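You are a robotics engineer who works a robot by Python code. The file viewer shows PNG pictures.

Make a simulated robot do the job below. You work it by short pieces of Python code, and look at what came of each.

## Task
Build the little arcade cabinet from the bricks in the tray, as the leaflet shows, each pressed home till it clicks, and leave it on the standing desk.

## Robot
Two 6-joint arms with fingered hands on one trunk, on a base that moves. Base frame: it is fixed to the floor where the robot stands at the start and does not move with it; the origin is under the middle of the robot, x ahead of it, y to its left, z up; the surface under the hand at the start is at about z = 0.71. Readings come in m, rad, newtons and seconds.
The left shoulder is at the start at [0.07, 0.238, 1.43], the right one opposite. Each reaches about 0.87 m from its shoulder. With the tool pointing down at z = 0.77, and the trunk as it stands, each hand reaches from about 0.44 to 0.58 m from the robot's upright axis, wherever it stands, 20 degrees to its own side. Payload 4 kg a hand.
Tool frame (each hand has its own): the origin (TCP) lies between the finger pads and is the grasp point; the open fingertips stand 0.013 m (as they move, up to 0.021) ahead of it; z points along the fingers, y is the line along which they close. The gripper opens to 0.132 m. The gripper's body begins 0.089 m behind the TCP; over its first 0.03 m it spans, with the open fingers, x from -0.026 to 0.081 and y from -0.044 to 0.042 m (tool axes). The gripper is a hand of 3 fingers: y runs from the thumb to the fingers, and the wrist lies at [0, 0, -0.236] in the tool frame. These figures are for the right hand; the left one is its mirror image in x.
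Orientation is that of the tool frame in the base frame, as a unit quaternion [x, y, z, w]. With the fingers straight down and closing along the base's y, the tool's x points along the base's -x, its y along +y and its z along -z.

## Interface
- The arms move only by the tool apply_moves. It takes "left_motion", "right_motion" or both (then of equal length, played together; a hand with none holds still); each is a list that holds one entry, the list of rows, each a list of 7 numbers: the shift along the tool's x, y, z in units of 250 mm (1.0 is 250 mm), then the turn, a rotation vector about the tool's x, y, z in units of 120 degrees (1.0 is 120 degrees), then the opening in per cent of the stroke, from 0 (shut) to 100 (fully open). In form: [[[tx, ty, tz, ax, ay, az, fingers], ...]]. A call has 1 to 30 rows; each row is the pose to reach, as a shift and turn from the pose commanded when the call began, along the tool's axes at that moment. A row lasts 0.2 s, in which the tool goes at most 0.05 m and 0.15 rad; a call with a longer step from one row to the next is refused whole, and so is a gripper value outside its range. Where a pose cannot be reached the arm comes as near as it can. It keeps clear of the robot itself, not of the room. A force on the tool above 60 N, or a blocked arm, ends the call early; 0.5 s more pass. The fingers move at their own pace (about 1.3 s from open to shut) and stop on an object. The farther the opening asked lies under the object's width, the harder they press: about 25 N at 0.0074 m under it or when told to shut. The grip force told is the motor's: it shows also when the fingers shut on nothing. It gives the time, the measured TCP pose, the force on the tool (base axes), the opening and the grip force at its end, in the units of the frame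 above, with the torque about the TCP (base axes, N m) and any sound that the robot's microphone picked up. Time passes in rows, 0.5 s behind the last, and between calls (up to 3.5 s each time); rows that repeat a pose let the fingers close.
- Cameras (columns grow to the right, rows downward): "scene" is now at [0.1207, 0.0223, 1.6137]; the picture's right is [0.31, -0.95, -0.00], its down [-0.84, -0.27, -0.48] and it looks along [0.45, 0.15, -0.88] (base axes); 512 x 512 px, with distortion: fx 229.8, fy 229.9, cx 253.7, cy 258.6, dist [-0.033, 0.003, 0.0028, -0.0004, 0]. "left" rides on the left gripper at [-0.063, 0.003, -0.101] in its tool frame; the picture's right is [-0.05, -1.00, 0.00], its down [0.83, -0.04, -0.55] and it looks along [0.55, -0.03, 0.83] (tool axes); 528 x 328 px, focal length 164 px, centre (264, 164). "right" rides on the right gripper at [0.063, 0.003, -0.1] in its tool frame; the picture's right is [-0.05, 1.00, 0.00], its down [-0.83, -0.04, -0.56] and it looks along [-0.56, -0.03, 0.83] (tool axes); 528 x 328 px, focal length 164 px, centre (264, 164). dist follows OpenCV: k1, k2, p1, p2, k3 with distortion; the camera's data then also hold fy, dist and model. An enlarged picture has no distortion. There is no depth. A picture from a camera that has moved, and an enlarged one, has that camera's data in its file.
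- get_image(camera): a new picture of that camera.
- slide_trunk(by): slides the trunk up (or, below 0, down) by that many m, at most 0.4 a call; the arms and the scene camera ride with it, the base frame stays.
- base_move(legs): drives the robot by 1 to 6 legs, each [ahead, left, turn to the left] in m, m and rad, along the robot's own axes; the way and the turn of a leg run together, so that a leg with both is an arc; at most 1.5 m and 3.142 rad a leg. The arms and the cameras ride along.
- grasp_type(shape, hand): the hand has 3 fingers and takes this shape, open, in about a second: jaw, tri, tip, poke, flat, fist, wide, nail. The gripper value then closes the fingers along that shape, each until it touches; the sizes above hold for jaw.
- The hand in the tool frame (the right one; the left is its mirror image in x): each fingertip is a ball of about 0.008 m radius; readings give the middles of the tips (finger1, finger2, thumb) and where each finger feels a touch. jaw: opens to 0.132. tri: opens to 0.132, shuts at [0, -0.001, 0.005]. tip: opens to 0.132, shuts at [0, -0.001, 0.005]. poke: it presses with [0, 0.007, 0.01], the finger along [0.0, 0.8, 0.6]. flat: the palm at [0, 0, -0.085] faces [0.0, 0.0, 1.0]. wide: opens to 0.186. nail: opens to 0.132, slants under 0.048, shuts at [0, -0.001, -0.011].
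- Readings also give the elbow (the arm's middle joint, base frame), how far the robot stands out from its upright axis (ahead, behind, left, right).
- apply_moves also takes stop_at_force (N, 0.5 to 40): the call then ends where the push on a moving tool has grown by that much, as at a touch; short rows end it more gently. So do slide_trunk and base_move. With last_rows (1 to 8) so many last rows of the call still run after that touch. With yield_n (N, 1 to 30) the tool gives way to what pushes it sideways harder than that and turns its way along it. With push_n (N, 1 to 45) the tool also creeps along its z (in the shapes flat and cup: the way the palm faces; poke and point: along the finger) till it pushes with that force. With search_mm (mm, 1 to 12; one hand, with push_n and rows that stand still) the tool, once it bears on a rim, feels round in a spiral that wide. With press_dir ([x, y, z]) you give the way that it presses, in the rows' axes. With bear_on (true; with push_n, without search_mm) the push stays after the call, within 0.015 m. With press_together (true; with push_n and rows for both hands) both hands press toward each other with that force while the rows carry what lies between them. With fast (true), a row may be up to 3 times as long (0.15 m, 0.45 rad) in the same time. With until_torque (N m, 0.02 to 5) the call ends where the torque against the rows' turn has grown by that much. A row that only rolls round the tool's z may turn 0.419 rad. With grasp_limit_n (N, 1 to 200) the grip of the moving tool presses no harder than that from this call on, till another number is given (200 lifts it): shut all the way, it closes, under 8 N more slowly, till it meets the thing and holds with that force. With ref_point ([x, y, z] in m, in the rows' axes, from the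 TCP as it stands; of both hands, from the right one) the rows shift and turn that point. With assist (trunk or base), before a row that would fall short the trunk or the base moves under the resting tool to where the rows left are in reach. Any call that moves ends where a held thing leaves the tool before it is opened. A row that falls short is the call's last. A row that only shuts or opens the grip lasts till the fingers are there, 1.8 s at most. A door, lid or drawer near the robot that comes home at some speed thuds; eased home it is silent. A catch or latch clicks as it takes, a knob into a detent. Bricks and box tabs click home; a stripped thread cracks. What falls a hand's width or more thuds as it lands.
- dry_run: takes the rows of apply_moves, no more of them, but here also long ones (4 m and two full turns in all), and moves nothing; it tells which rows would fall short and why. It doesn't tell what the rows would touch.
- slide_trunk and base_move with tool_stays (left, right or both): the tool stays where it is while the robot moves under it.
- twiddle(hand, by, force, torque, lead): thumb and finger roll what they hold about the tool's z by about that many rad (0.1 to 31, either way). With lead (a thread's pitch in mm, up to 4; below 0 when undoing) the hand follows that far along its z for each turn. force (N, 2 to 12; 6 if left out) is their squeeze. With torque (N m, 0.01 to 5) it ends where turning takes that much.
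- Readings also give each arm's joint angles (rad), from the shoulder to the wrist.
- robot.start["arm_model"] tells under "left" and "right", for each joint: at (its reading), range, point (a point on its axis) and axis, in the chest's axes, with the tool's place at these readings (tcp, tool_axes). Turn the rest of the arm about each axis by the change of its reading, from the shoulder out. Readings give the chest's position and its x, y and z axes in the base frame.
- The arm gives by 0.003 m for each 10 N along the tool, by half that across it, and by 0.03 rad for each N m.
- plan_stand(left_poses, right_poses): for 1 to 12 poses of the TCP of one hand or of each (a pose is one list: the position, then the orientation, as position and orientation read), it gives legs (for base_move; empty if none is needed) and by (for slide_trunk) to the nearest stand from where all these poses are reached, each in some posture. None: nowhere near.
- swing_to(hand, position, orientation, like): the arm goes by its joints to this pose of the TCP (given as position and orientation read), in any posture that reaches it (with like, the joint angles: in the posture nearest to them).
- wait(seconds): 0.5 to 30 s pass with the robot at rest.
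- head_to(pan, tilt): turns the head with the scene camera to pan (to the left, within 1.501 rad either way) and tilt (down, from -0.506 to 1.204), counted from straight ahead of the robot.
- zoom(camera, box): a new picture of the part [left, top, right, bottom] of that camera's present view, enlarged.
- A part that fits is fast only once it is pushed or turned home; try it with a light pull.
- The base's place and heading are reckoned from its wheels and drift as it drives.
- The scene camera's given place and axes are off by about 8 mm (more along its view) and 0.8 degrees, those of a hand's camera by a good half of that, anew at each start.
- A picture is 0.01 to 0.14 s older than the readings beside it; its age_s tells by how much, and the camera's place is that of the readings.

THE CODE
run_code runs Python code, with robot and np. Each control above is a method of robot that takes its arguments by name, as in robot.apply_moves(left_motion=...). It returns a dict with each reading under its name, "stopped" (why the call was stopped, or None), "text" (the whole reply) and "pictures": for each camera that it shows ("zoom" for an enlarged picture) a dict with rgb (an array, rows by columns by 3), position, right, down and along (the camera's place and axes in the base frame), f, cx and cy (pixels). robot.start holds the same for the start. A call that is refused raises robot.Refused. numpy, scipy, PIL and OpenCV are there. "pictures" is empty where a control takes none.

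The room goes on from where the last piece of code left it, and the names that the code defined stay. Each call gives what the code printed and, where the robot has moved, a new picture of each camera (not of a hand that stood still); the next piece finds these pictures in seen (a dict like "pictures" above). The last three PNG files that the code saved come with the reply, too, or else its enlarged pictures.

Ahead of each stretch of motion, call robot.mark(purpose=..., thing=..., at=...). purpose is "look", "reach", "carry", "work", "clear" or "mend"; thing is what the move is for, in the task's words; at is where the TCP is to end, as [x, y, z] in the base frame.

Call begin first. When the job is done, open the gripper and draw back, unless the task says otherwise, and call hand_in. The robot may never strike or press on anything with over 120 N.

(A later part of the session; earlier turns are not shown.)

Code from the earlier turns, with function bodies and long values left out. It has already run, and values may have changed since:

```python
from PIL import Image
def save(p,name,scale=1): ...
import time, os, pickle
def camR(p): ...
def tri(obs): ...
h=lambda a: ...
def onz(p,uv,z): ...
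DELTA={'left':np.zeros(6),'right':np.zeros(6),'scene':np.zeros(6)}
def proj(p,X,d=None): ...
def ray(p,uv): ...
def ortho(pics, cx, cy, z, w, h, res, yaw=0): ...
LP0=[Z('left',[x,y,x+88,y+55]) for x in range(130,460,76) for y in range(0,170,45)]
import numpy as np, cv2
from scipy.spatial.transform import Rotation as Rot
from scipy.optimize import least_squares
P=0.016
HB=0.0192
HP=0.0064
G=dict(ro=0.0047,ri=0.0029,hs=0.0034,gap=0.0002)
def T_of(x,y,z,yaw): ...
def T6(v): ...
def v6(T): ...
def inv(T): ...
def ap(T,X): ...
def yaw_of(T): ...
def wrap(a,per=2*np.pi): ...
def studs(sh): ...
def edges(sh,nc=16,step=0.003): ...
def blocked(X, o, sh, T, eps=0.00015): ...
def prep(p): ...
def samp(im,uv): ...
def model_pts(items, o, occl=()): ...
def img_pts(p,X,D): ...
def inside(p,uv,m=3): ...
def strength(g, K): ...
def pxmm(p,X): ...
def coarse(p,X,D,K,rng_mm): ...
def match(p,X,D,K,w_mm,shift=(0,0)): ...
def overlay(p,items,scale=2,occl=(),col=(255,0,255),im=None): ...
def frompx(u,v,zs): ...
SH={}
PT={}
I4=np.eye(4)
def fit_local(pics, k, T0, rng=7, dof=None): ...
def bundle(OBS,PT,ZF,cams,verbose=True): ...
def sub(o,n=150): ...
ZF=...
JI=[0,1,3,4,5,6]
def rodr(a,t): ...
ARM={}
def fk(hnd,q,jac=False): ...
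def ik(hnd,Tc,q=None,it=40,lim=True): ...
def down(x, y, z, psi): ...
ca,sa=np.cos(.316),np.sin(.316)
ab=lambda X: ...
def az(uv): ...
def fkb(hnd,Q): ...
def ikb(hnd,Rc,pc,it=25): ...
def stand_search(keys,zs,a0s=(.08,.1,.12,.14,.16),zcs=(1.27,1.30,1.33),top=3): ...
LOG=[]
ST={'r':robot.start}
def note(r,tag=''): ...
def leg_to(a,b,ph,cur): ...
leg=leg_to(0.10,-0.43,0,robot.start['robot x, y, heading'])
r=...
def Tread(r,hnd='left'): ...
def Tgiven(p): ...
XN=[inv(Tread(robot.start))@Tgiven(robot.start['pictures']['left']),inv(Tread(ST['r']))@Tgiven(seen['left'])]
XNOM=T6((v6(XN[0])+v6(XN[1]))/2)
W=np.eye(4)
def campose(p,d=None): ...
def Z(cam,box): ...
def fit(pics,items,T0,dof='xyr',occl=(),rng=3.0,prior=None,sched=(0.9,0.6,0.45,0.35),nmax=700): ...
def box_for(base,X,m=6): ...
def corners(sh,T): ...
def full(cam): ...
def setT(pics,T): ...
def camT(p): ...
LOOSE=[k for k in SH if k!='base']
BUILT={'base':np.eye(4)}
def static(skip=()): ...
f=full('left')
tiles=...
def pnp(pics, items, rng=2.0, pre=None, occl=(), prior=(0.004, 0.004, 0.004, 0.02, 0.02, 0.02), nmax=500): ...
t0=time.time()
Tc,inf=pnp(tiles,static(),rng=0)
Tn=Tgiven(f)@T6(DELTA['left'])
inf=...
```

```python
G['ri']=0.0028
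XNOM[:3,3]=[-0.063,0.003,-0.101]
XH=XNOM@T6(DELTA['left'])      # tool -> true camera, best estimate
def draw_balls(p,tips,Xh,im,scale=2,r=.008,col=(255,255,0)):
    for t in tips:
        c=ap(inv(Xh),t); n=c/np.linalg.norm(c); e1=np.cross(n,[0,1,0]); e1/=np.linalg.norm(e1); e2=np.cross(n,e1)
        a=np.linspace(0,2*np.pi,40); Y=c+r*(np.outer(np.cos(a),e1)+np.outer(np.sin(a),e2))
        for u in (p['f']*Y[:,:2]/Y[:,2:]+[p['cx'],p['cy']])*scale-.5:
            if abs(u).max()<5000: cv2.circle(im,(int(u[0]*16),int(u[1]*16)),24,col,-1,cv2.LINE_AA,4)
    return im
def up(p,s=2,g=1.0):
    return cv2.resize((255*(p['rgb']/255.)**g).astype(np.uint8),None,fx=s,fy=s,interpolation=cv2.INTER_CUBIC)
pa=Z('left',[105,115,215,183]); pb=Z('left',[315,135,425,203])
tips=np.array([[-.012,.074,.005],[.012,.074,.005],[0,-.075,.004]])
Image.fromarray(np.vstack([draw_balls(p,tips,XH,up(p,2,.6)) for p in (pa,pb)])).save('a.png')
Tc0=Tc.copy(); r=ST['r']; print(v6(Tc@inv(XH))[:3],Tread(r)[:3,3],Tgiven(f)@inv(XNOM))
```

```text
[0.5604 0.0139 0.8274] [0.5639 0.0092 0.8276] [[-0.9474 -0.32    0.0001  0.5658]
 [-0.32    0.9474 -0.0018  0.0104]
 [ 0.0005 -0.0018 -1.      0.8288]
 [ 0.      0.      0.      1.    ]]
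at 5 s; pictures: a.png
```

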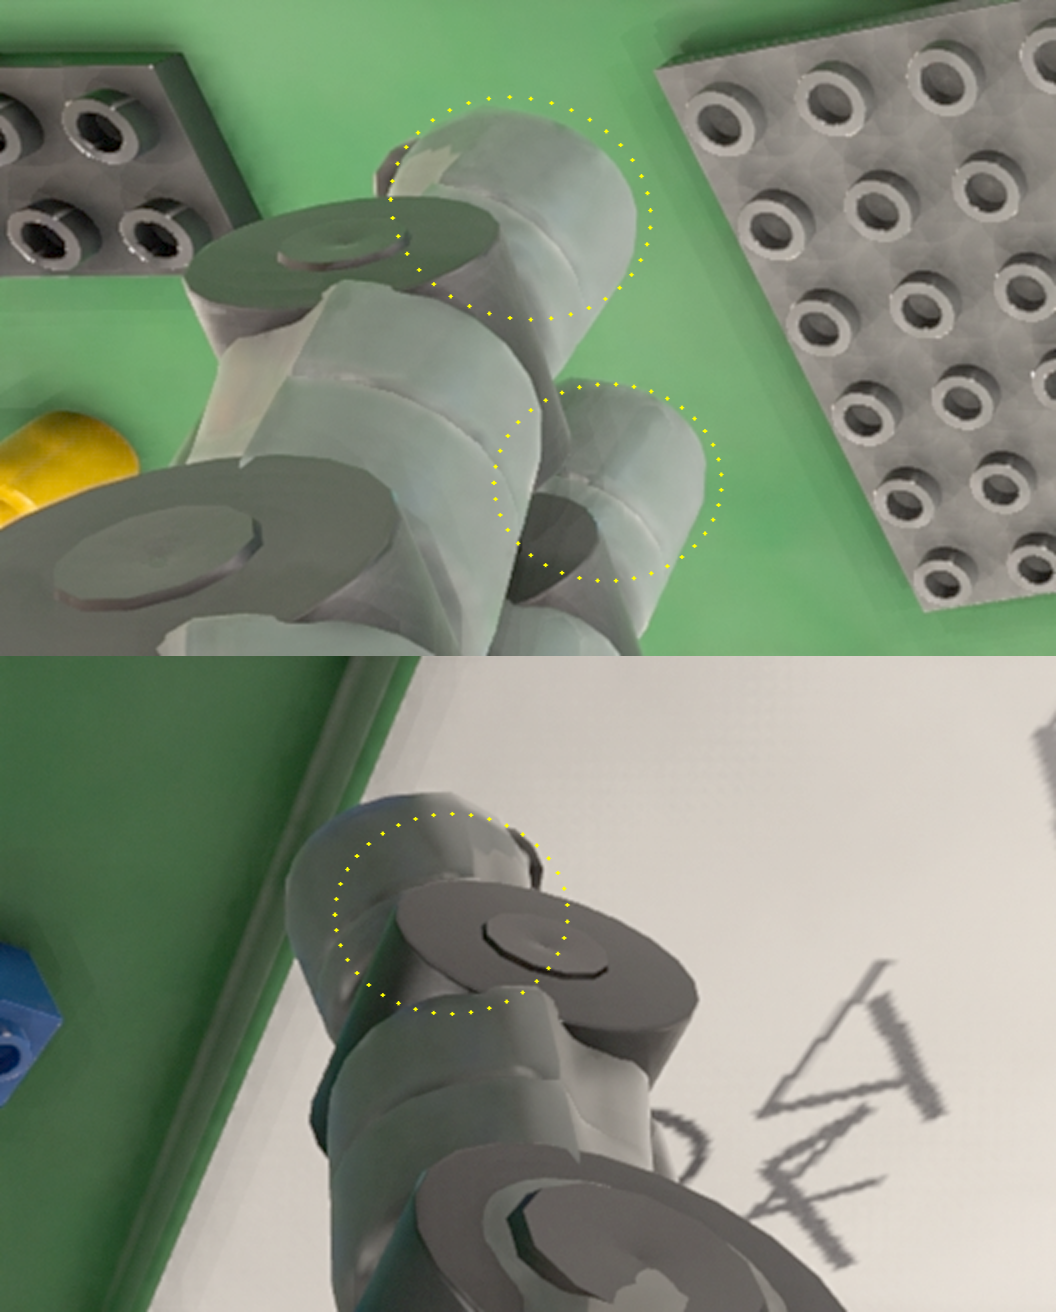

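```python
from scipy.spatial.transform import Slerp
W=T_of(0,0,0,0); Tg=Tgiven(f)@T6(DELTA['left']); W[:2,3]=(Tc0[:3,3]-Tg[:3,3])[:2]+[.0008,.0004]
ST.update(T=Tc0@inv(XH),w=0.132)     # best estimate of the left tool pose (map frame), and the opening asked
def psi_of(T): return np.arctan2(-T[0,1],T[1,1])
def rows_of(T0,Ts,ws):
    out=[]
    for T,w in zip(Ts,ws):
        v=v6(inv(T0)@T); out.append([float(a) for a in (*(v[:3]/.25),*(v[3:]/np.radians(120)),np.clip(w/.132*100,0,100))])
    return out
def smooth(t): t=np.clip(t,0,1); return t*t*(3-2*t)
def curve(pts,rad=.03):
    pts=[np.array(p,float) for p in pts]; pts=[p for i,p in enumerate(pts) if i==0 or np.linalg.norm(p-pts[i-1])>1e-5]
    if len(pts)==1: return np.array([pts[0],pts[0]+1e-7])
    out=[pts[0]]
    for i in range(1,len(pts)-1):
        a,b,c=pts[i-1:i+2]; la,lc=np.linalg.norm(a-b),np.linalg.norm(c-b); ra=min(rad,la*.5); rc=min(rad,lc*.5)
        A=b+(a-b)/la*ra; C=b+(c-b)/lc*rc
        for t in np.linspace(0,1,12): out.append((1-t)**2*A+2*t*(1-t)*b+t*t*C)
    out.append(pts[-1]); return np.array(out)
def plan(T0,T1,via=(),w0=None,w1=None,vmax=.04,amax=.135,rwin=(0,1),wwin=(0,.7),rad=.03,dpsi=None,nmin=2):
    C=curve([T0[:3,3],*via,T1[:3,3]],rad); S=np.r_[0,np.cumsum(np.linalg.norm(np.diff(C,axis=0),axis=1))]
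    d=wrap(psi_of(T1)-psi_of(T0)) if dpsi is None else dpsi
    Rz=lambda a:Rot.from_rotvec([0,0,a]).as_matrix(); rest=Rot.from_matrix((Rz(d)@T0[:3,:3]).T@T1[:3,:3]).as_rotvec()
    def trap(t,a=.25):
        t=np.clip(t,0,1); return np.where(t<a,t*t/(2*a),np.where(t>1-a,1-a-(1-t)**2/(2*a),t-a/2))/(1-a)
    for n in range(nmin,90):
        t=np.arange(n+1)/n; s=trap(t); pos=np.c_[[np.interp(s*S[-1],S,C[:,i]) for i in range(3)]].T
        g=trap((t-rwin[0])/(rwin[1]-rwin[0]),.15)
        if np.linalg.norm(np.diff(pos,axis=0),axis=1).max()<=vmax and np.diff(g).max()*np.hypot(d,np.linalg.norm(rest))<=amax: break
    Ts=[]
    for i in range(1,n+1):
        T=np.eye(4); T[:3,3]=pos[i]; T[:3,:3]=Rz(d*g[i])@T0[:3,:3]@Rot.from_rotvec(rest*g[i]).as_matrix(); Ts.append(T)
    if w0 is None: w0=ST['w']
    if w1 is None: w1=w0
    return Ts,list(w0+(w1-w0)*np.clip((t[1:]-wwin[0])/(wwin[1]-wwin[0]),0,1))
def chestT():
    r=ST['r']; T=np.eye(4); T[:3,3]=r['chest position']; u,s,vt=np.linalg.svd(np.array(r['chest axes']).T); T[:3,:3]=u@vt; return W@T
def check(Ts,hnd='left'):
    q=np.array(ST['r'][hnd+'_joint angles'])[JI]; Ci=inv(chestT()); mg=9*np.ones(6); emax=0
    for T in Ts:
        q,e=ik(hnd,Ci@T,q); emax=max(emax,e); mg=np.minimum(mg,np.minimum(q-ARM[hnd]['rng'][:,0],ARM[hnd]['rng'][:,1]-q))
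    return emax,mg,q
def brief(r):
    keep=[l for l in r['text'].split('\n') if not l.startswith(('right_','trunk tr','robot x','stands','chest','head','left_elbow','left_shape'))]
    print(' | '.join(l.replace('left_','') for l in keep))
def run(Ts,ws,tag='',quiet=False,**kw):
    e,mg,q=check(Ts)
    assert e<1e-3 and mg.min()>.01,('reach',e,mg)
    assert len(Ts)<=30,len(Ts)
    r=note(robot.apply_moves(left_motion=[rows_of(ST['T'],Ts,ws)],**kw),tag); ST['T']=Ts[-1].copy(); ST['w']=ws[-1]
    if r['stopped'] or 'push_n' in kw: ST['T']=W@Tread(r)
    if not quiet: brief(r)
    return r
def mark(purpose,thing,T): robot.mark(purpose=purpose,thing=thing,at=[float(a) for a in (inv(W)@T)[:3,3]])
def tipz(w): return 0.005+0.008*(1-((w-.066)/.066)**2)
k='b1'; Tg=down(*PT[k][:2,3],ZF+.0145+tipz(.064),yaw_of(PT[k])+np.pi/2); Th=Tg.copy(); Th[2,3]+=.035
Ts,ws=plan(ST['T'],Th,via=[Th[:3,3]+[.02,0,.035]],w1=.080,rad=.06); print(len(Ts),check(Ts+[Tg]))
TR=W@Tread(ST['r'],'right'); pk=ap(chestT(),[.42,-.28,-.45]); TR1=TR.copy(); TR1[:3,3]=pk
TsR,_=plan(TR,TR1,nmin=len(Ts)); print(len(TsR),check(TsR,'right'))
rowsR=rows_of(TR,TsR,[.132]*len(TsR))
print(robot.dry_run(left_motion=[rows_of(ST['T'],Ts,ws)],right_motion=[rowsR])['text'][:400])
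mark('reach','blue 2x4 brick',Tg)
r=run(Ts,ws,'hover b1',right_motion=[rowsR]); print(Th[:3,3],(W@Tread(r))[:3,3])
```

```text
7 (np.float64(1.3186840542219085e-05), array([0.6457, 0.4989, 0.4458, 2.3843, 0.1826, 1.4602]), array([-0.4777,  0.4538,  1.9019,  0.4066, -1.3947,  1.0992]))
7 (np.float64(1.906077780838651e-05), array([1.2202, 0.2677, 0.5986, 2.6729, 0.0295, 1.4294]), array([ 0.0683,  0.1741,  1.9147,  0.1894, -1.9776, -1.5082]))
every row is in reach
left fingertips at the last pose, as now bent (base frame): [[0.408, 0.104, 0.772], [0.385, 0.111, 0.772], [0.354, -0.035, 0.773]]
right fingertips at the last pose, as now bent (base frame): [[0.685, -0.441, 0.872], [0.708, -0.433, 0.872], [0.744, -0.578, 0.873]]
time: 7.6 | position: [0.3769, 0.036, 0.7756] | orientation: [0.144, 0.99, 0.0, -0.001] | ft_force: [0.6, 0.1, -0.4] | wrist_torque: [-0.01, 0.01, 0.01] | gripper_width: 0.079 | grasp_force: 0.1 | fingertips: [[-0.0123, 0.0482, 0.0052], [0.0119, 0.048, 0.0053], [-0.0001, -0.0497, 0.0032]] | joint angles: [-0.51, 0.532, 0.0, 2.025, 0.461, -1.464, 1.182] | left joints allow a turn about the tool's z of: [4.189, -1.745] | right joints allow a turn about the tool's z of: [4.363, -1.396]
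[0.3715 0.0406 0.7758] [0.3721 0.0398 0.7756]
at 8 s; pictures: scene, right, left
```

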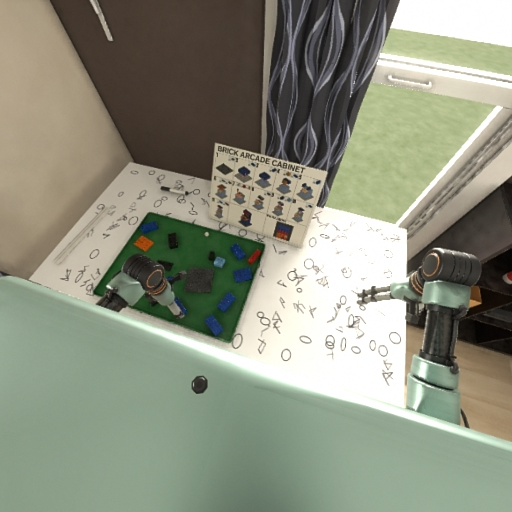

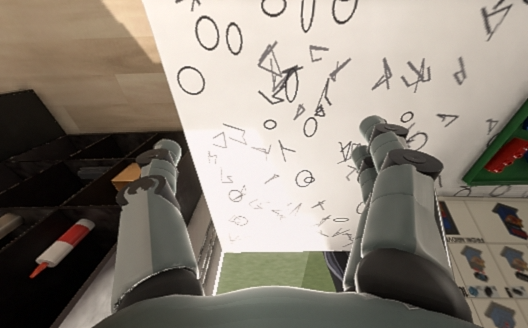

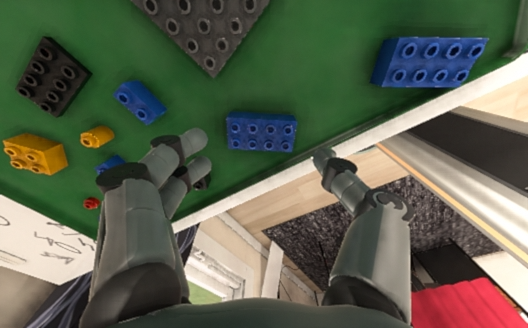

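```python
CAL=[dict(stand=0,Tc=camT(LP0[0]),Tr=Tread(robot.start),Tg=Tgiven(LP0[0])),dict(stand=1,Tc=Tc0,Tr=np.array([[*Tread({**LOG[1][1]})[i]] for i in range(4)]),Tg=Tgiven(f))]
ST['stand']=1
def finger_mask(p,r=None):
    # rough capsules along the fingers, in the picture
    r=r or ST['r']; H,Wd=p['rgb'].shape[:2]; m=np.zeros((H,Wd),np.uint8); Xi=inv(XH)
    for t in np.array(r['left_fingertips']):
        sg=np.sign(t[1]) if abs(t[1])>.003 else 1
        kn=np.array([t[0]*1.2,sg*(.036+abs(t[1])*.33),-.05]); 
        for s in np.linspace(0,1.5,16):
            c=ap(Xi,t+(kn-t)*s); rad=.0095+.006*min(s,1)
            if c[2]>.02: cv2.circle(m,tuple(int(a) for a in (p['f']*c[:2]/c[2]+[p['cx'],p['cy']])),int(p['f']*rad/c[2]*np.sqrt(1+(c[:2]**2).sum()/c[2]**2)),1,-1)
    return m>0
def ZL(box):
    p=Z('left',box); p['mask']=finger_mask(p); return p
def look(skip=(),occl=(),rng=4,log=True,items=None):
    f=full('left'); tiles=[ZL([x,y,x+176,y+109]) for x in (0,176,352) for y in (0,109)]
    setT([f]+tiles,ST['T']@XH); it=static(skip) if items is None else items
    Tc,inf=pnp(tiles,it,rng=rng,occl=occl); Tc,inf=pnp(tiles,it,rng=0,occl=occl); setT([f],Tc)
    T=Tc@inv(XH); d=T[:3,3]-ST['T'][:3,3]; dr=Rot.from_matrix(T[:3,:3]@ST['T'][:3,:3].T).as_rotvec()
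    print('look: n',inf['n'],'inl %.2f'%inf['inl'],'tool',T[:3,3],'vs plan mm',(d*1000).round(2),'mrad',(dr*1000).round(1),'vs read',((T-W@Tread(ST['r']))[:3,3]*1000).round(1))
    if log: CAL.append(dict(stand=ST['stand'],Tc=Tc,Tr=Tread(ST['r']),Tg=Tgiven(f),plan=ST['T'].copy()))
    ST['T']=T; ST['f']=f; ST['tiles']=tiles; return f
def zoom_on(items,m=6):
    p=ZL(box_for(ST['f'],np.vstack([corners(sh,T) for sh,T in items]),m)); setT([p],ST['f']['T']); return p
def refit(k,rng=2,dof=None):
    p=zoom_on([(SH[k],PT[k])]); T,inf=fit([p],[(SH[k],I4)],PT[k],dof or ('xy' if SH[k][3]=='round' else 'xyr'),rng=rng,occl=static((k,)))
    print(k,'moved mm',((T-PT[k])[:3,3]*1000).round(2),'deg %.2f'%np.degrees(wrap(yaw_of(T)-yaw_of(PT[k]))),'inl %.2f'%inf['inl']); return T,inf,p
def tipz(w): return 0.0046
f=look(); T,inf,p=refit('b1')
im=overlay(f,static(),2); im[cv2.resize(finger_mask(f).astype(np.uint8),None,fx=2,fy=2)>0,0]=160
pa=Z('left',[150,110,350,200]); 
Image.fromarray(np.vstack([im,draw_balls(pa,np.array(ST['r']['left_fingertips']),XH,up(pa,2,.7))])).save('a.png')
```

```text
look: n 1706 inl 0.79 tool [0.3709 0.0383 0.7751] vs plan mm [-0.57 -2.32 -0.7 ] mrad [-1.9  0.4  1.3] vs read [-1.2 -1.5 -0.5]
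b1 moved mm [0.05 0.14 0.  ] deg -0.02 inl 0.88
at 8 s; pictures: a.png
```

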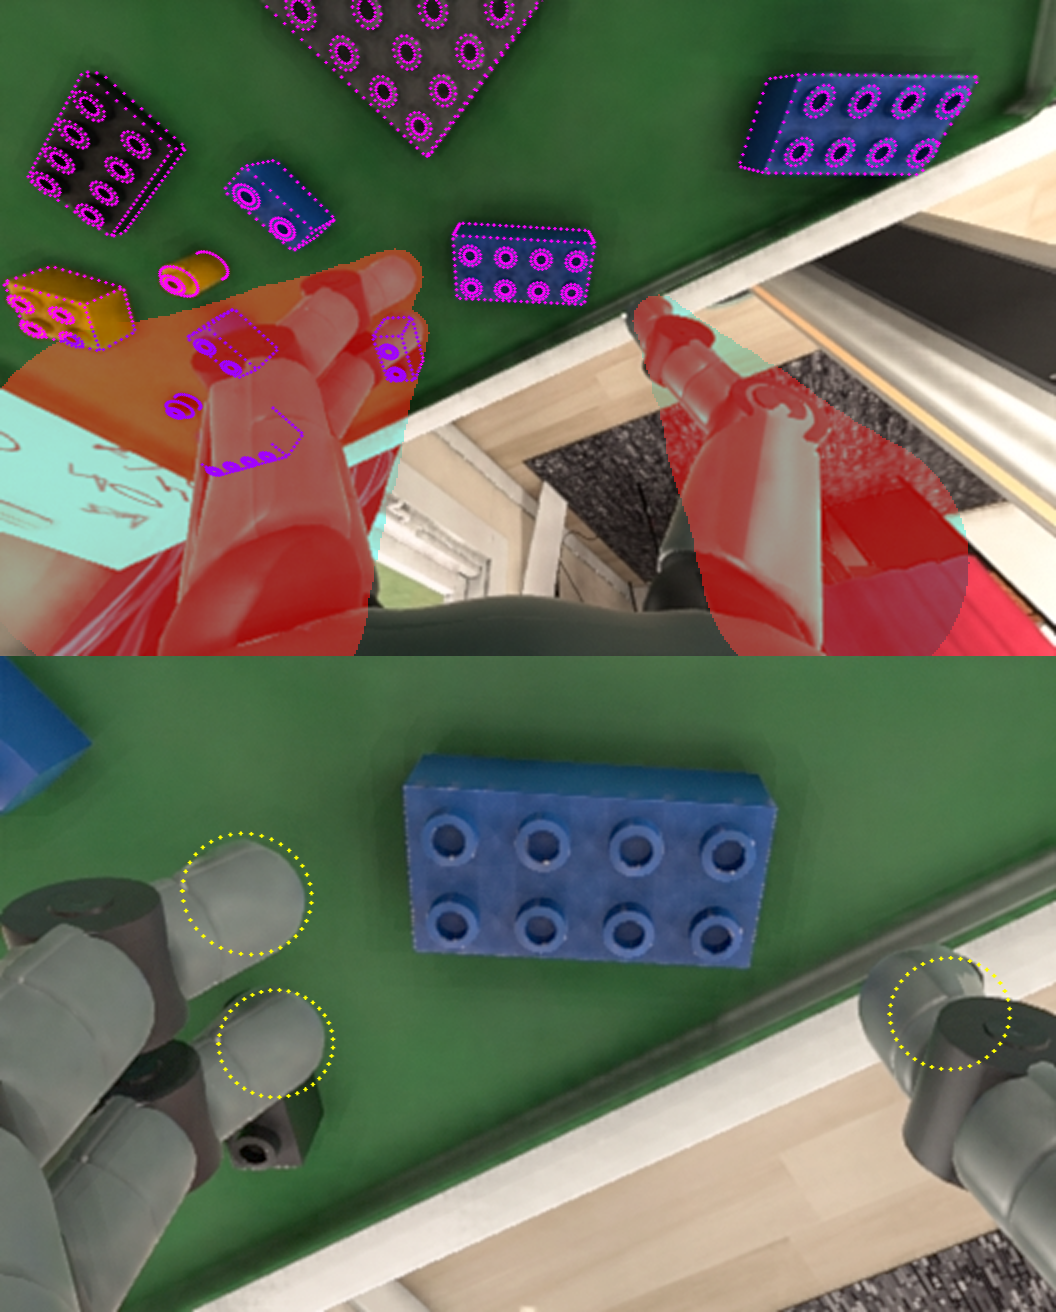

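```python
def on_toolx(p,uv,x):
    d=XH[:3,:3]@np.array([(uv[0]-p['cx'])/p['f'],(uv[1]-p['cy'])/p['f'],1.]); o=XH[:3,3]; return o+d*(x-o[0])/d[0]
for x in (-.021,-.023): print('finger DIP',on_toolx(pa,h((72,905-656)),x),'rim',on_toolx(pa,h((160,900-656)),x))
for x in (-.010,-.012): print('thumb DIP',on_toolx(pa,h((1022,1028-656)),x),'rim',on_toolx(pa,h((936,1022-656)),x))
print('finger PIP',on_toolx(f,(122,173),-.025),'thumb PIP',on_toolx(f,(394,202),-.013))
pb=Z('left',[70,110,250,222]); pc=Z('left',[290,130,450,230]); Image.fromarray(np.vstack([up(pb,2,.7),up(pc,2,.7)])).save('a.png')
ps=Z('scene',[110,250,200,340]); save(ps,'b.png',2)
```

```text
finger DIP [-0.021   0.0577 -0.0177] rim [-0.021   0.0494 -0.0155]
finger DIP [-0.023   0.0551 -0.0217] rim [-0.023   0.0473 -0.0195]
thumb DIP [-0.01   -0.0493 -0.0157] rim [-0.01   -0.0391 -0.0152]
thumb DIP [-0.012  -0.0473 -0.0189] rim [-0.012  -0.0374 -0.0185]
finger PIP [-0.025   0.0536 -0.0537] thumb PIP [-0.013  -0.0563 -0.0509]
at 8 s; pictures: a.png, b.png
```

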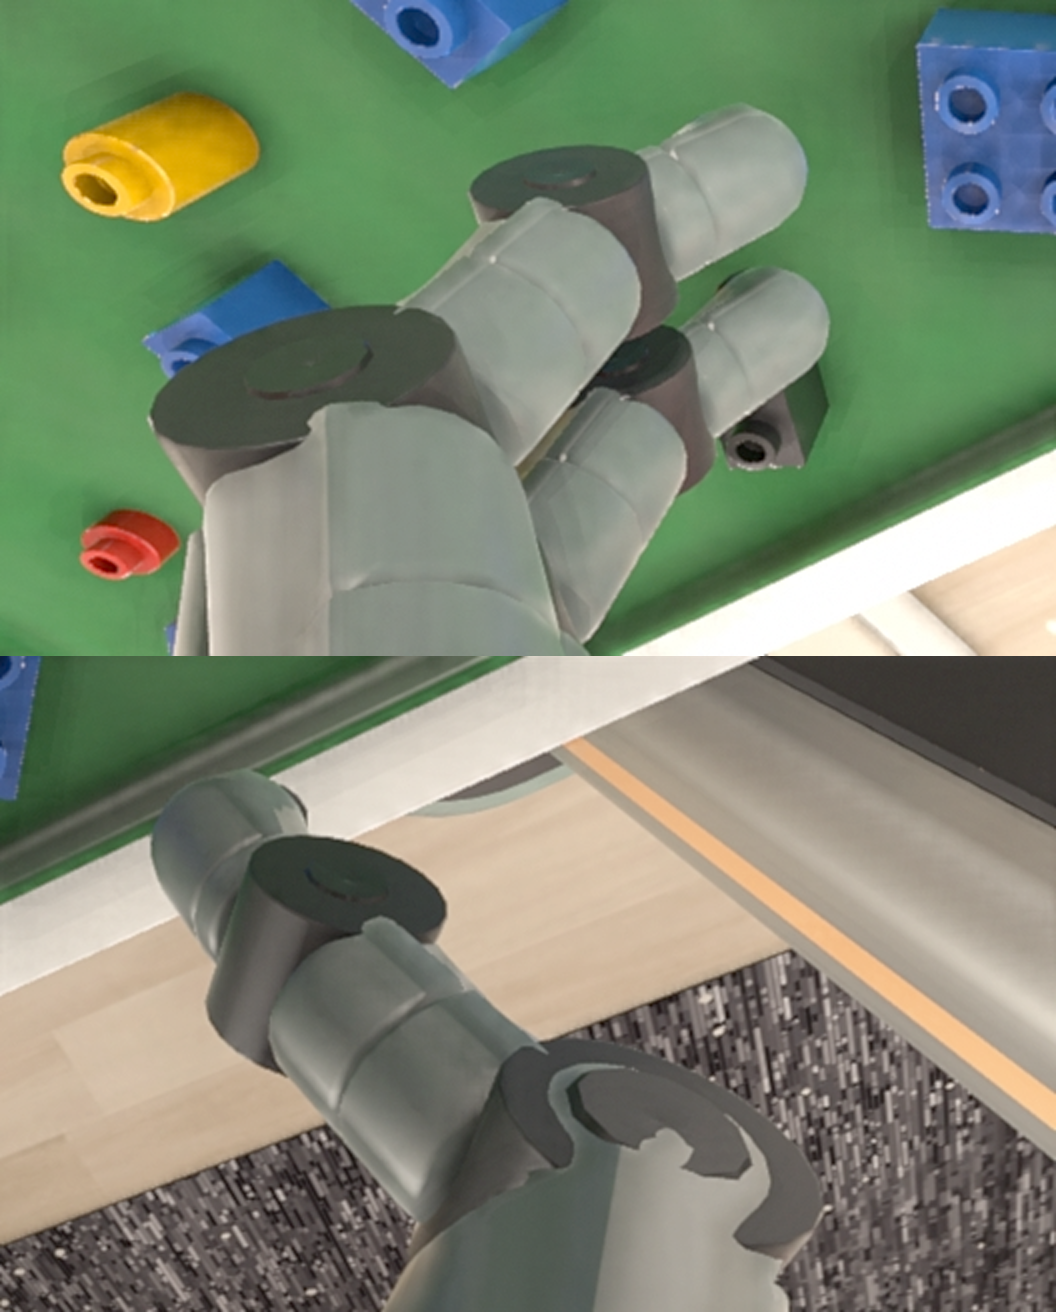

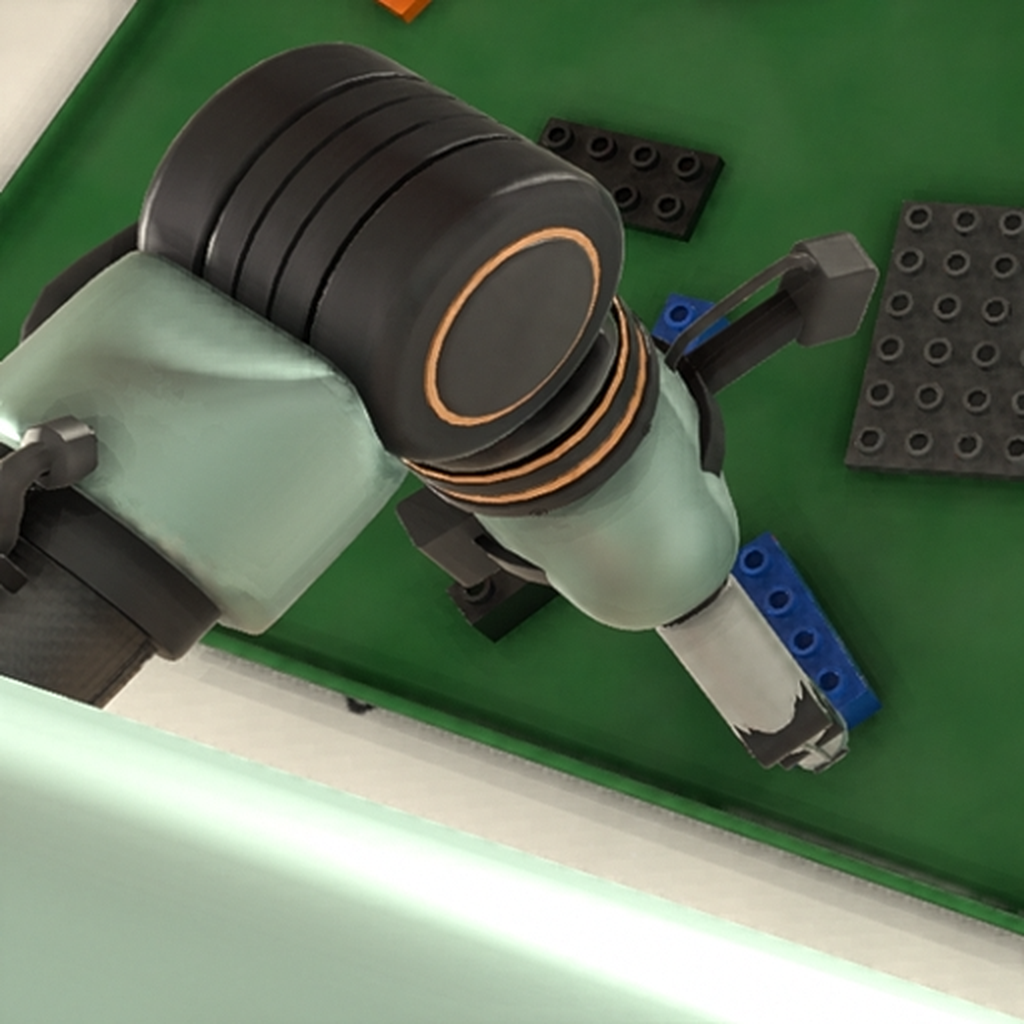

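```python
XH[1,3]-=.0014; ST['T']=ST['f']['T']@inv(XH); PT['b1']=T
def M(i,j,z,turn=0): return T_of((i-2.5)*P,(j-2.5)*P,z,turn)    # i, j: middle of the piece in stud counts
L1=HP; L2=HP+HB; L3=HP+2*HB; L4=HP+3*HB; L5=L4+HP; L6=L5+HB; L7=L6+HB; L8=L7+HP
def lifted(T,dz): T=T.copy(); T[2,3]+=dz; return T
def grip(k,Tg,wclose,vmax=.02,**kw):
    Ts,ws=plan(ST['T'],Tg,vmax=vmax); Ts+=[Tg,Tg]; ws+=[ws[-1],wclose]
    r=run(Ts,ws,'grip '+k,**kw); ST['held']=k; ST['H']=inv(ST['T'])@PT[k]; return r
def sym_target(k,Tm,psi_hint):
    # of the equal poses of the piece, the one for which the hand's heading is nearest to psi_hint
    sh=SH[k]; n=1 if sh[3]=='slope' else (4 if sh[0]==sh[1] else 2)
    if sh[3]=='round':
        Tt=PT['base']@Tm@inv(ST['H']); return Tm@T_of(0,0,0,wrap(psi_hint-psi_of(Tt)))
    c=[Tm@T_of(0,0,0,2*np.pi*i/n) for i in range(n)]
    return min(c,key=lambda T:abs(wrap(psi_of(PT['base']@T@inv(ST['H']))-psi_hint)))
def carry(k,Tm,psi_hint,thing,hov=.022,clear=None,dpsi=None,**kw):
    Tm=sym_target(k,Tm,psi_hint); ST['Tm']=Tm; Tt=PT['base']@Tm@inv(ST['H']); Th=lifted(Tt,hov); T0=ST['T']
    zt=max(Th[2,3]+.012,T0[2,3]+.045) if clear is None else clear
    Ts,ws=plan(T0,Th,via=[[*T0[:2,3],zt],[*Th[:2,3],zt]],rwin=(.15,.95),vmax=.035,dpsi=dpsi,**kw)
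    mark('carry',thing,Tt)
    if k in LOOSE: LOOSE.remove(k)
    return run(Ts,ws,'carry '+k)
k='b1'; Tg=down(*PT[k][:2,3],ZF+.0145+tipz(.064),yaw_of(PT[k])+np.pi/2)
mark('reach','blue 2x4 brick',Tg); r=grip(k,Tg,.055)
if not r['stopped'] and .059<r['left_gripper_width']<.066:
    PSU=yaw_of(PT['base'])+np.pi/2      # heading that closes along the cabinet's width
    r=carry(k,M(2.5,1.5,L1),PSU,'blue 2x4 brick')
```

```text
time: 10.1 | position: [0.3735, 0.0366, 0.7345] | orientation: [0.145, 0.989, 0.003, -0.002] | ft_force: [0.8, 1.9, 5.0] | mean force: [0.04, 0.6, 2.24] | wrist_torque: [0.12, 0.01, -0.01] | gripper_width: 0.0545 | grasp_force: 2.9 | fingertips: [[-0.0117, 0.0359, 0.0051], [0.0125, 0.0362, 0.0048], [0.0, -0.035, 0.0045]] | joint angles: [-0.485, 0.445, 0.0, 1.892, 0.393, -1.377, 1.094] | left joints allow a turn about the tool's z of: [4.014, -1.92]
at 10 s; pictures: scene, left
```

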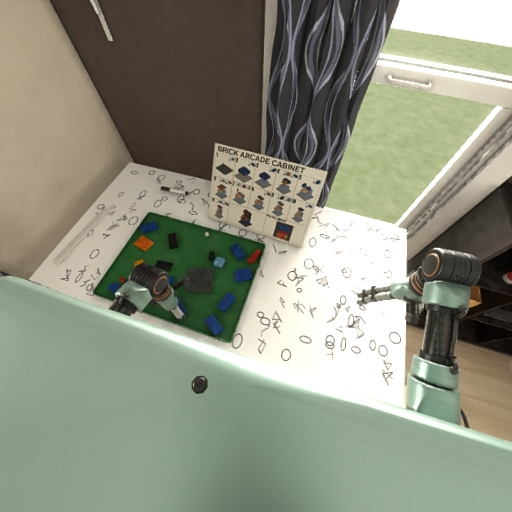

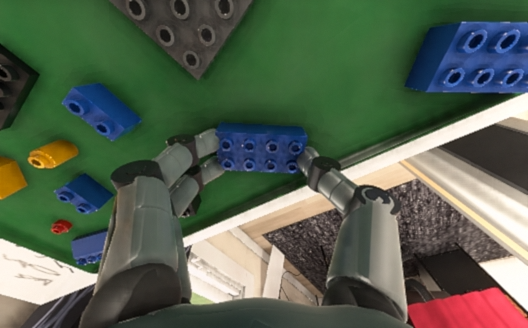

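```python
print(ST['r']['text'])
f=look(skip=('b1',),occl=[(SH['b1'],PT['b1'])],log=False)
p=zoom_on([(SH['b1'],PT['b1'])],m=30)
T,inf=fit([p],[(SH['b1'],I4)],PT['b1'],'all',rng=5); print(v6(inv(PT['b1'])@T)*1000,inf['inl'],'in tool',v6(inv(ST['T'])@T))
Image.fromarray(np.vstack([up(p,2,.7),draw_balls(p,np.array(ST['r']['left_fingertips']),XH,overlay(p,[(SH['b1'],T)]))])).save('a.png')
ps=Z('scene',[130,260,215,345]); save(ps,'b.png',2)
```

```text
time: 10.1
left_position: [0.3735, 0.0366, 0.7345]
left_orientation: [0.145, 0.989, 0.003, -0.002]
left_ft_force: [0.8, 1.9, 5.0]
left_mean force: [0.04, 0.6, 2.24]
left_wrist_torque: [0.12, 0.01, -0.01]
left_gripper_width: 0.0545
left_grasp_force: 2.9
left_shape: jaw
left_fingertips: [[-0.0117, 0.0359, 0.0051], [0.0125, 0.0362, 0.0048], [0.0, -0.035, 0.0045]]
left_joint angles: [-0.485, 0.445, 0.0, 1.892, 0.393, -1.377, 1.094]
left_elbow: [0.0782, -0.0342, 1.0586]
right_position: [0.7195, -0.5059, 0.8768]
right_orientation: [-0.163, 0.987, 0.0, -0.001]
right_ft_force: [0.4, 0.2, 0.8]
right_mean force: [0.18, -0.26, -0.22]
right_wrist_torque: [-0.03, 0.0, 0.0]
right_gripper_width: 0.1319
right_grasp_force: 0.1
right_shape: jaw
right_fingertips: [[0.0126, 0.0741, 0.005], [-0.0122, 0.0743, 0.0049], [0.0, -0.0741, 0.0038]]
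right_joint angles: [0.054, 0.178, 0.0, 1.93, 0.194, -1.979, -1.503]
right_elbow: [0.4405, -0.6175, 1.0178]
left joints allow a turn about the tool's z of: [4.014, -1.92]
trunk travel left (down, up): [-0.775, 0.165]
robot x, y, heading: [0.2301, -0.3746, 0.328]
stands out: [0.459, 0.267, 0.442, 0.365]
chest position: [0.235, -0.3753, 1.3289]
chest axes: [[0.9472, 0.3206, -0.001], [-0.3206, 0.9472, -0.0001], [0.0009, 0.0004, 1.0]]
head pan, tilt: [0.316, 1.072]
look: n 673 inl 0.74 tool [0.3687 0.0408 0.7347] vs plan mm [-2.91  0.07  2.28] mrad [ 2.9 -2.1  1.6] vs read [-0.1  0.4  0.2]
[-0.668   0.297  -0.0893  4.6367  0.4256  3.2941] 0.8424657534246576 in tool [-0.0031  0.0014  0.0215 -2.2163  2.2201 -0.0006]
at 10 s; pictures: a.png, b.png
```

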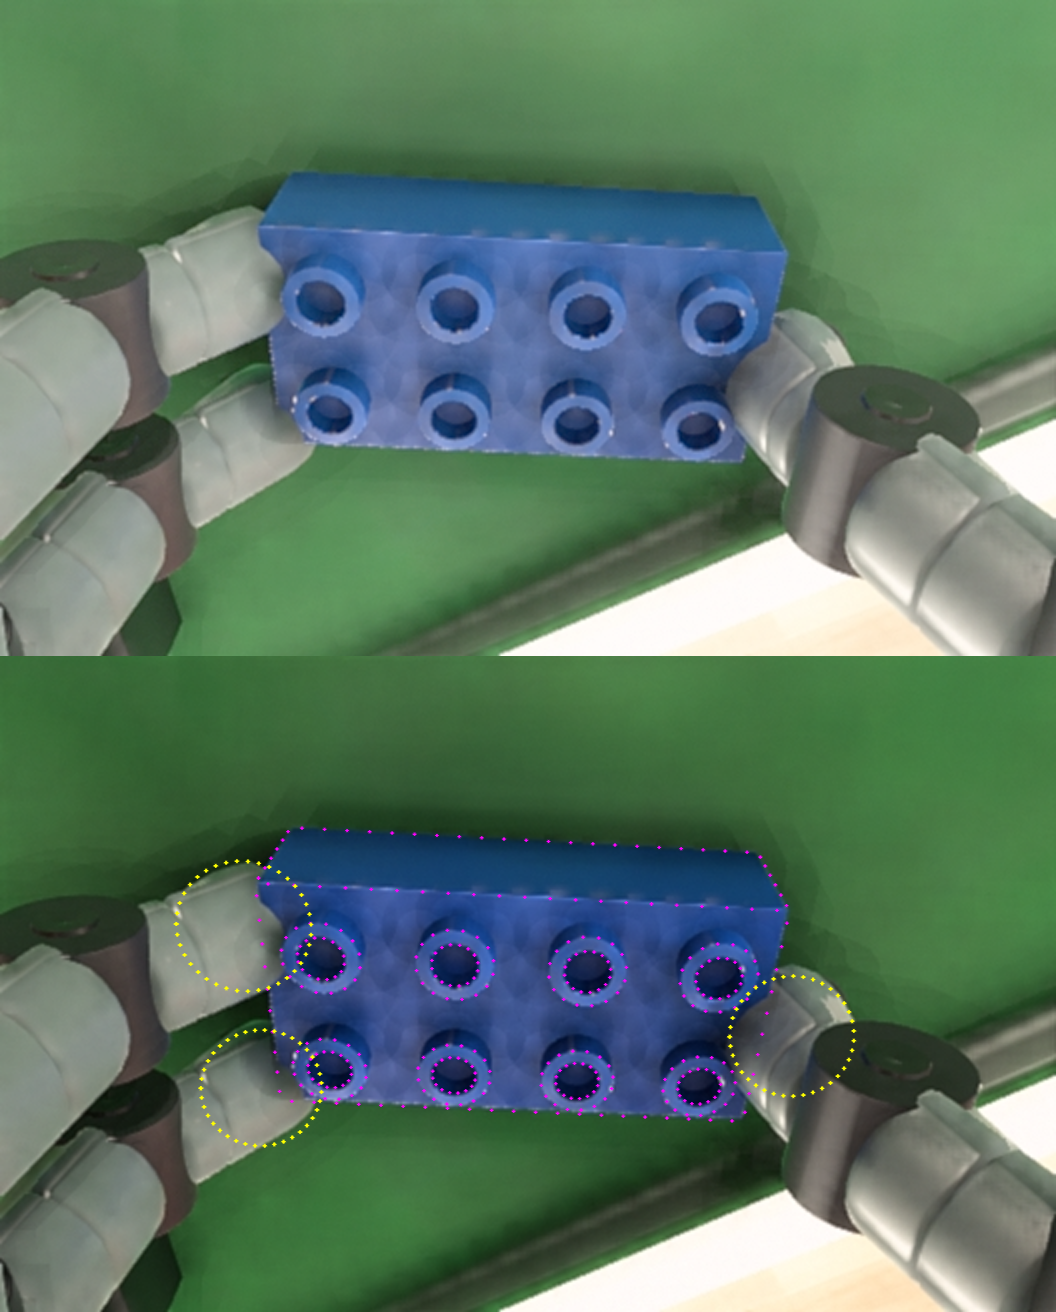

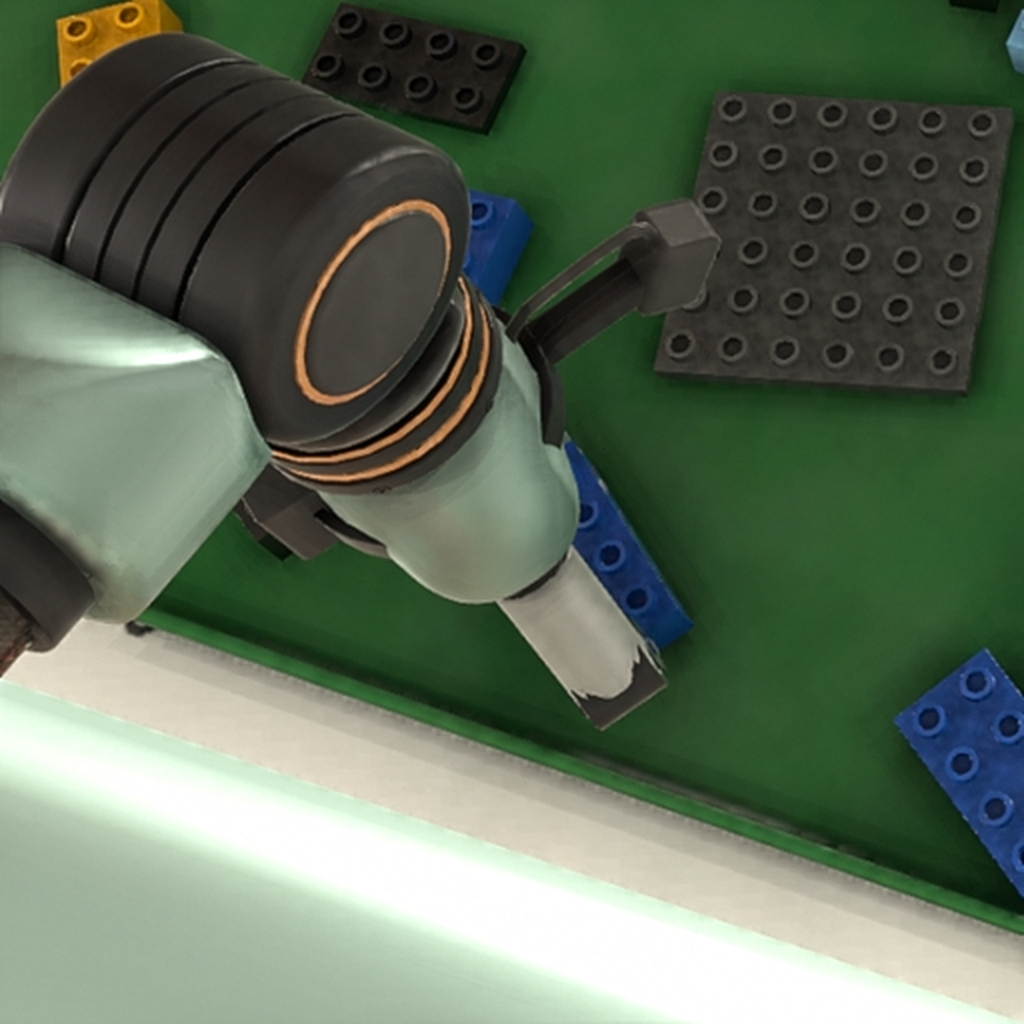

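```python
r=note(robot.wait(seconds=0.6),'wait'); print(r['text']); print([k for k in r if k.startswith('left')])
```

```text
time: 10.7
left_position: [0.3735, 0.0369, 0.7346]
left_orientation: [0.143, 0.99, 0.0, -0.002]
left_ft_force: [0.0, -0.3, 4.4]
left_mean force: [-0.35, 1.67, 6.4]
left_wrist_torque: [-0.01, -0.01, 0.06]
left_gripper_width: 0.0565
left_grasp_force: 5.5
left_shape: jaw
left_fingertips: [[-0.012, 0.0364, 0.0049], [0.0123, 0.037, 0.0053], [0.0001, -0.0375, 0.0036]]
left_joint angles: [-0.485, 0.445, 0.0, 1.89, 0.396, -1.379, 1.094]
left_elbow: [0.0795, -0.0305, 1.0592]
right_position: [0.7194, -0.5059, 0.8767]
right_orientation: [-0.163, 0.987, 0.0, -0.001]
right_ft_force: [0.6, -0.4, 0.4]
right_mean force: [-0.21, -0.11, 0.21]
right_wrist_torque: [0.0, 0.01, 0.03]
right_gripper_width: 0.1319
right_grasp_force: 0.0
right_shape: jaw
right_fingertips: [[0.0126, 0.0741, 0.005], [-0.0122, 0.0743, 0.0049], [0.0, -0.0741, 0.0038]]
right_joint angles: [0.054, 0.178, 0.0, 1.93, 0.194, -1.979, -1.503]
right_elbow: [0.4405, -0.6175, 1.0178]
trunk travel left (down, up): [-0.775, 0.165]
robot x, y, heading: [0.2301, -0.3746, 0.328]
stands out: [0.459, 0.267, 0.442, 0.365]
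chest position: [0.235, -0.3753, 1.3288]
chest axes: [[0.9472, 0.3206, -0.0009], [-0.3206, 0.9472, -0.0001], [0.0009, 0.0004, 1.0]]
head pan, tilt: [0.316, 1.072]
['left_position', 'left_orientation', 'left_ft_force', 'left_mean force', 'left_wrist_torque', 'left_gripper_width', 'left_grasp_force', 'left_shape', 'left_fingertips', 'left_joint angles', 'left_elbow']
at 11 s; pictures: scene
```

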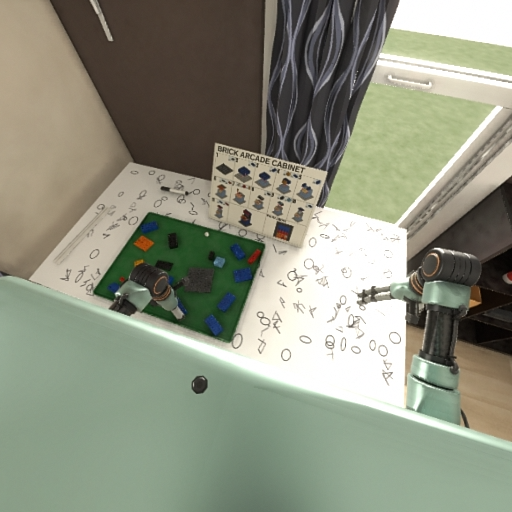

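```python
Tb=T.copy()
f=look(skip=('b1',),occl=[(SH['b1'],PT['b1'])],log=False)
p=zoom_on([(SH['b1'],PT['b1'])],m=30)
T,inf=fit([p],[(SH['b1'],I4)],PT['b1'],'all',rng=5); print(v6(inv(PT['b1'])@T)*1000,inf['inl'],'in tool',v6(inv(ST['T'])@T))
pb=Z('left',[160,115,248,170]); pc=Z('left',[270,125,358,180])
Image.fromarray(np.vstack([up(pb,2,.7),up(pc,2,.7)])).save('a.png')
pb2=Z('left',[150,145,238,200]); Image.fromarray(np.vstack([up(pb2,2,.7),up(p,2,.7)])).save('b.png')
```

```text
look: n 660 inl 0.75 tool [0.3681 0.0402 0.7344] vs plan mm [-0.55 -0.59 -0.35] mrad [-3.5  1.   0.5] vs read [-0.6 -0.5 -0.2]
[ 0.3314  0.2088 -0.0607  4.7424  3.9921  5.5949] 0.8289473684210527 in tool [-0.0034  0.0012  0.0211  2.2173 -2.225   0.0087]
at 11 s; pictures: a.png, b.png
```

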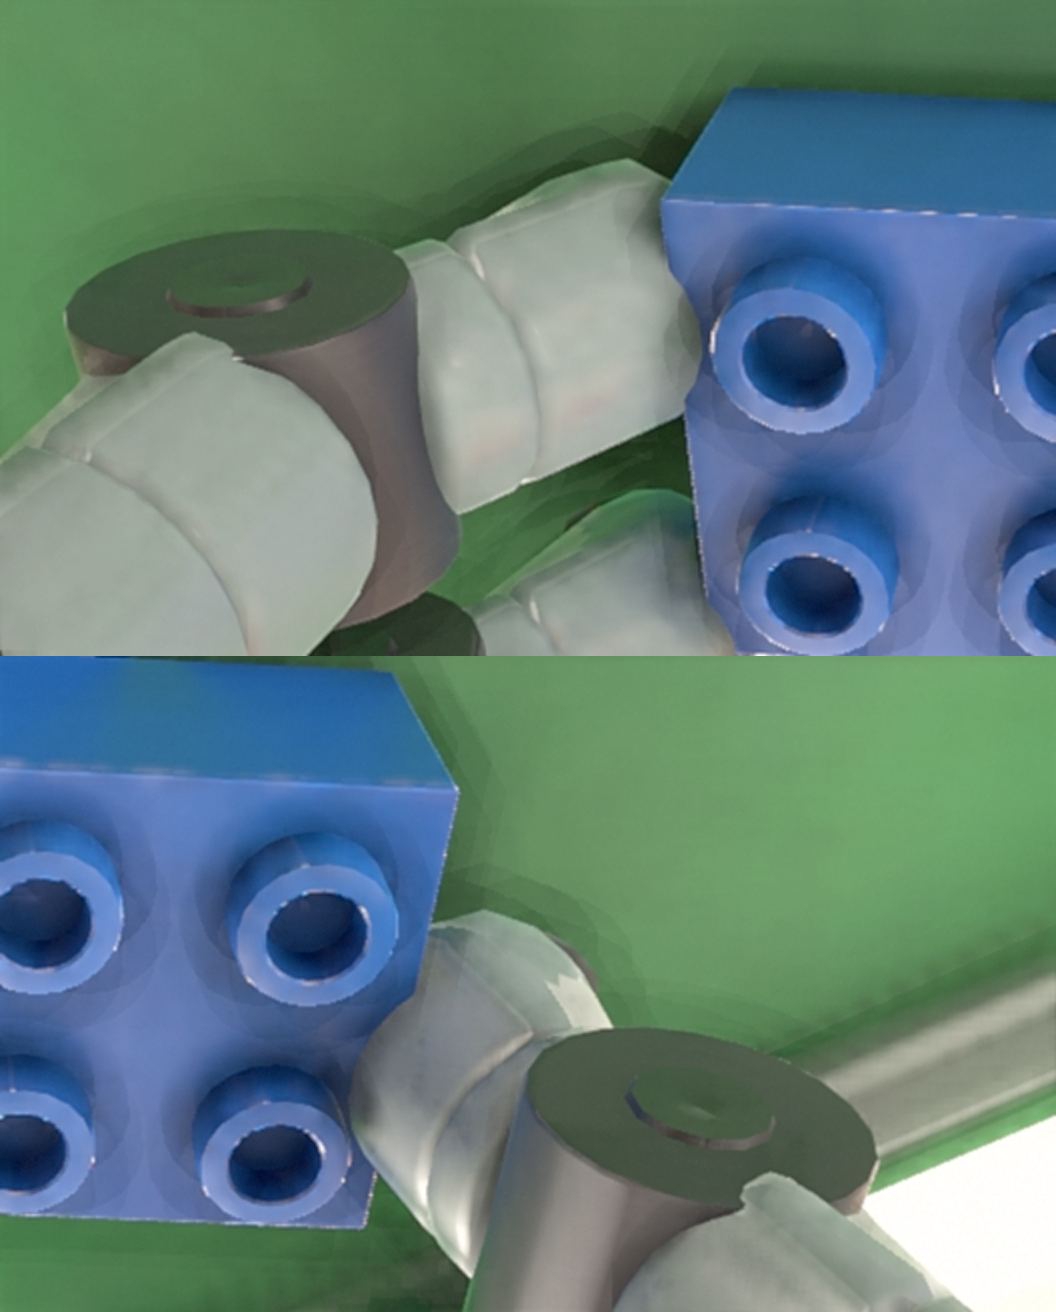

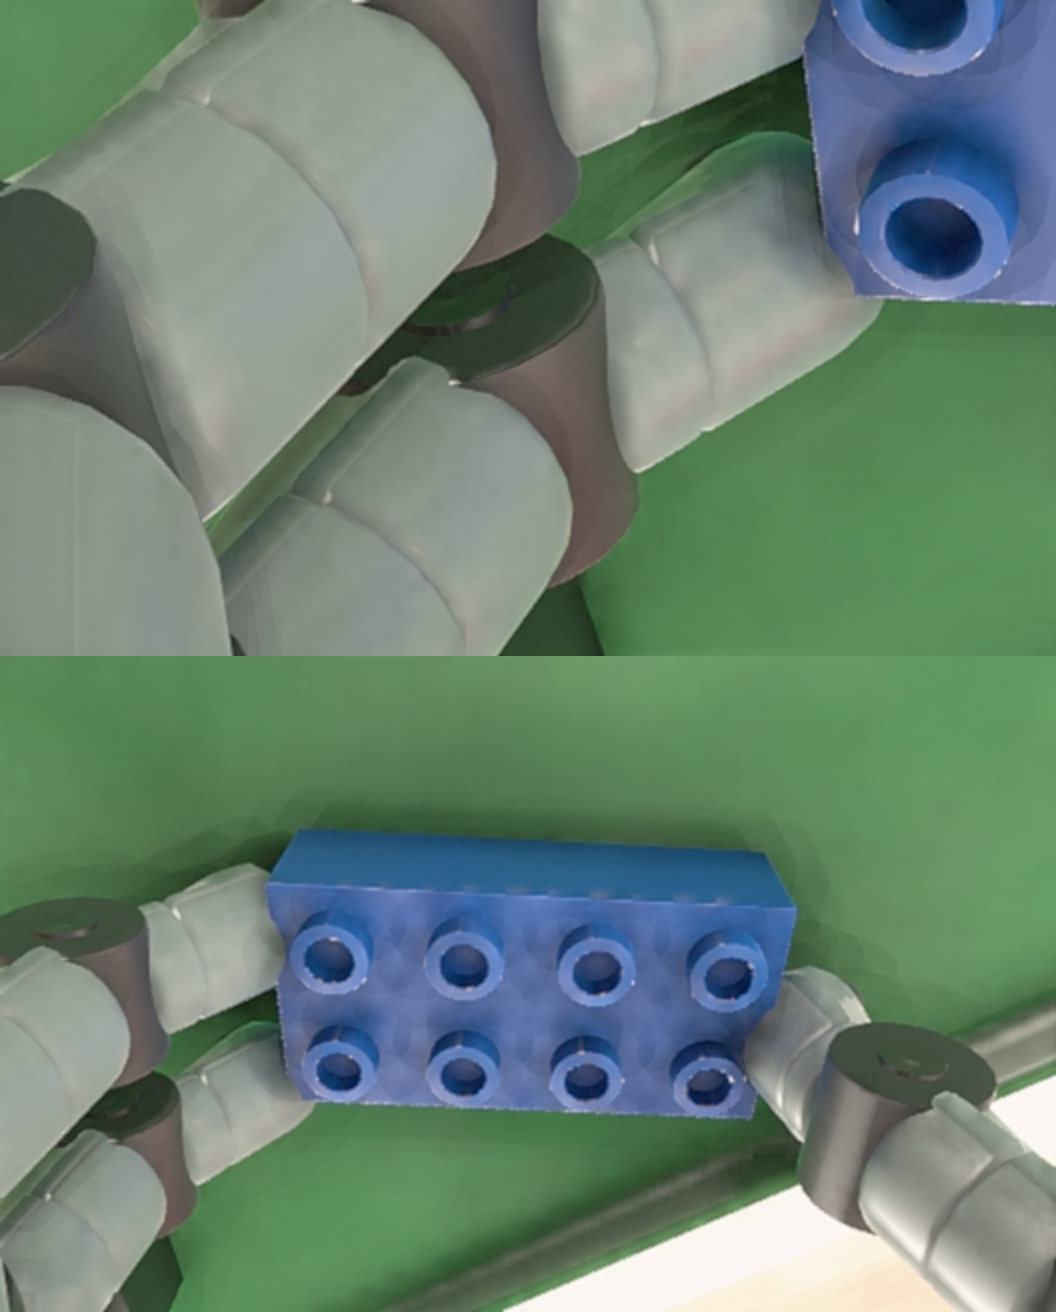

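```python
PT['b1']=T_of(*T[:2,3],ZF,yaw_of(T)); ST['T']=Tg.copy()
mark('mend','blue 2x4 brick',Tg)
T1=lifted(Tg,-.001)
r=run([Tg,T1],[.072,.072],'reopen')
f=look(skip=('b1',),occl=[(SH['b1'],PT['b1'])]); T,inf,p=refit('b1'); print('in tool',inv(ST['T'])[:3]@T[:,3])
```

```text
time: 12.5 | position: [0.3755, 0.0382, 0.7332] | orientation: [0.143, 0.99, -0.001, -0.002] | ft_force: [0.1, 0.3, 0.4] | wrist_torque: [-0.02, -0.02, 0.03] | gripper_width: 0.0711 | grasp_force: 0.1 | fingertips: [[-0.0119, 0.0437, 0.0056], [0.0123, 0.043, 0.0048], [0.0, -0.0445, 0.004]] | joint angles: [-0.48, 0.443, 0.0, 1.883, 0.396, -1.379, 1.091] | left joints allow a turn about the tool's z of: [4.014, -1.92]
look: n 669 inl 0.75 tool [0.3697 0.041  0.7331] vs plan mm [-1.9   0.27  1.72] mrad [-2.2 -0.6  2.2] vs read [-1.1 -1.  -0.1]
b1 moved mm [0.13 0.3  0.  ] deg 0.36 inl 0.28
in tool [-0.0021  0.0003  0.0198]
at 13 s; pictures: scene, left, 115_zoom.png, 116_zoom.png, 117_zoom.png
```

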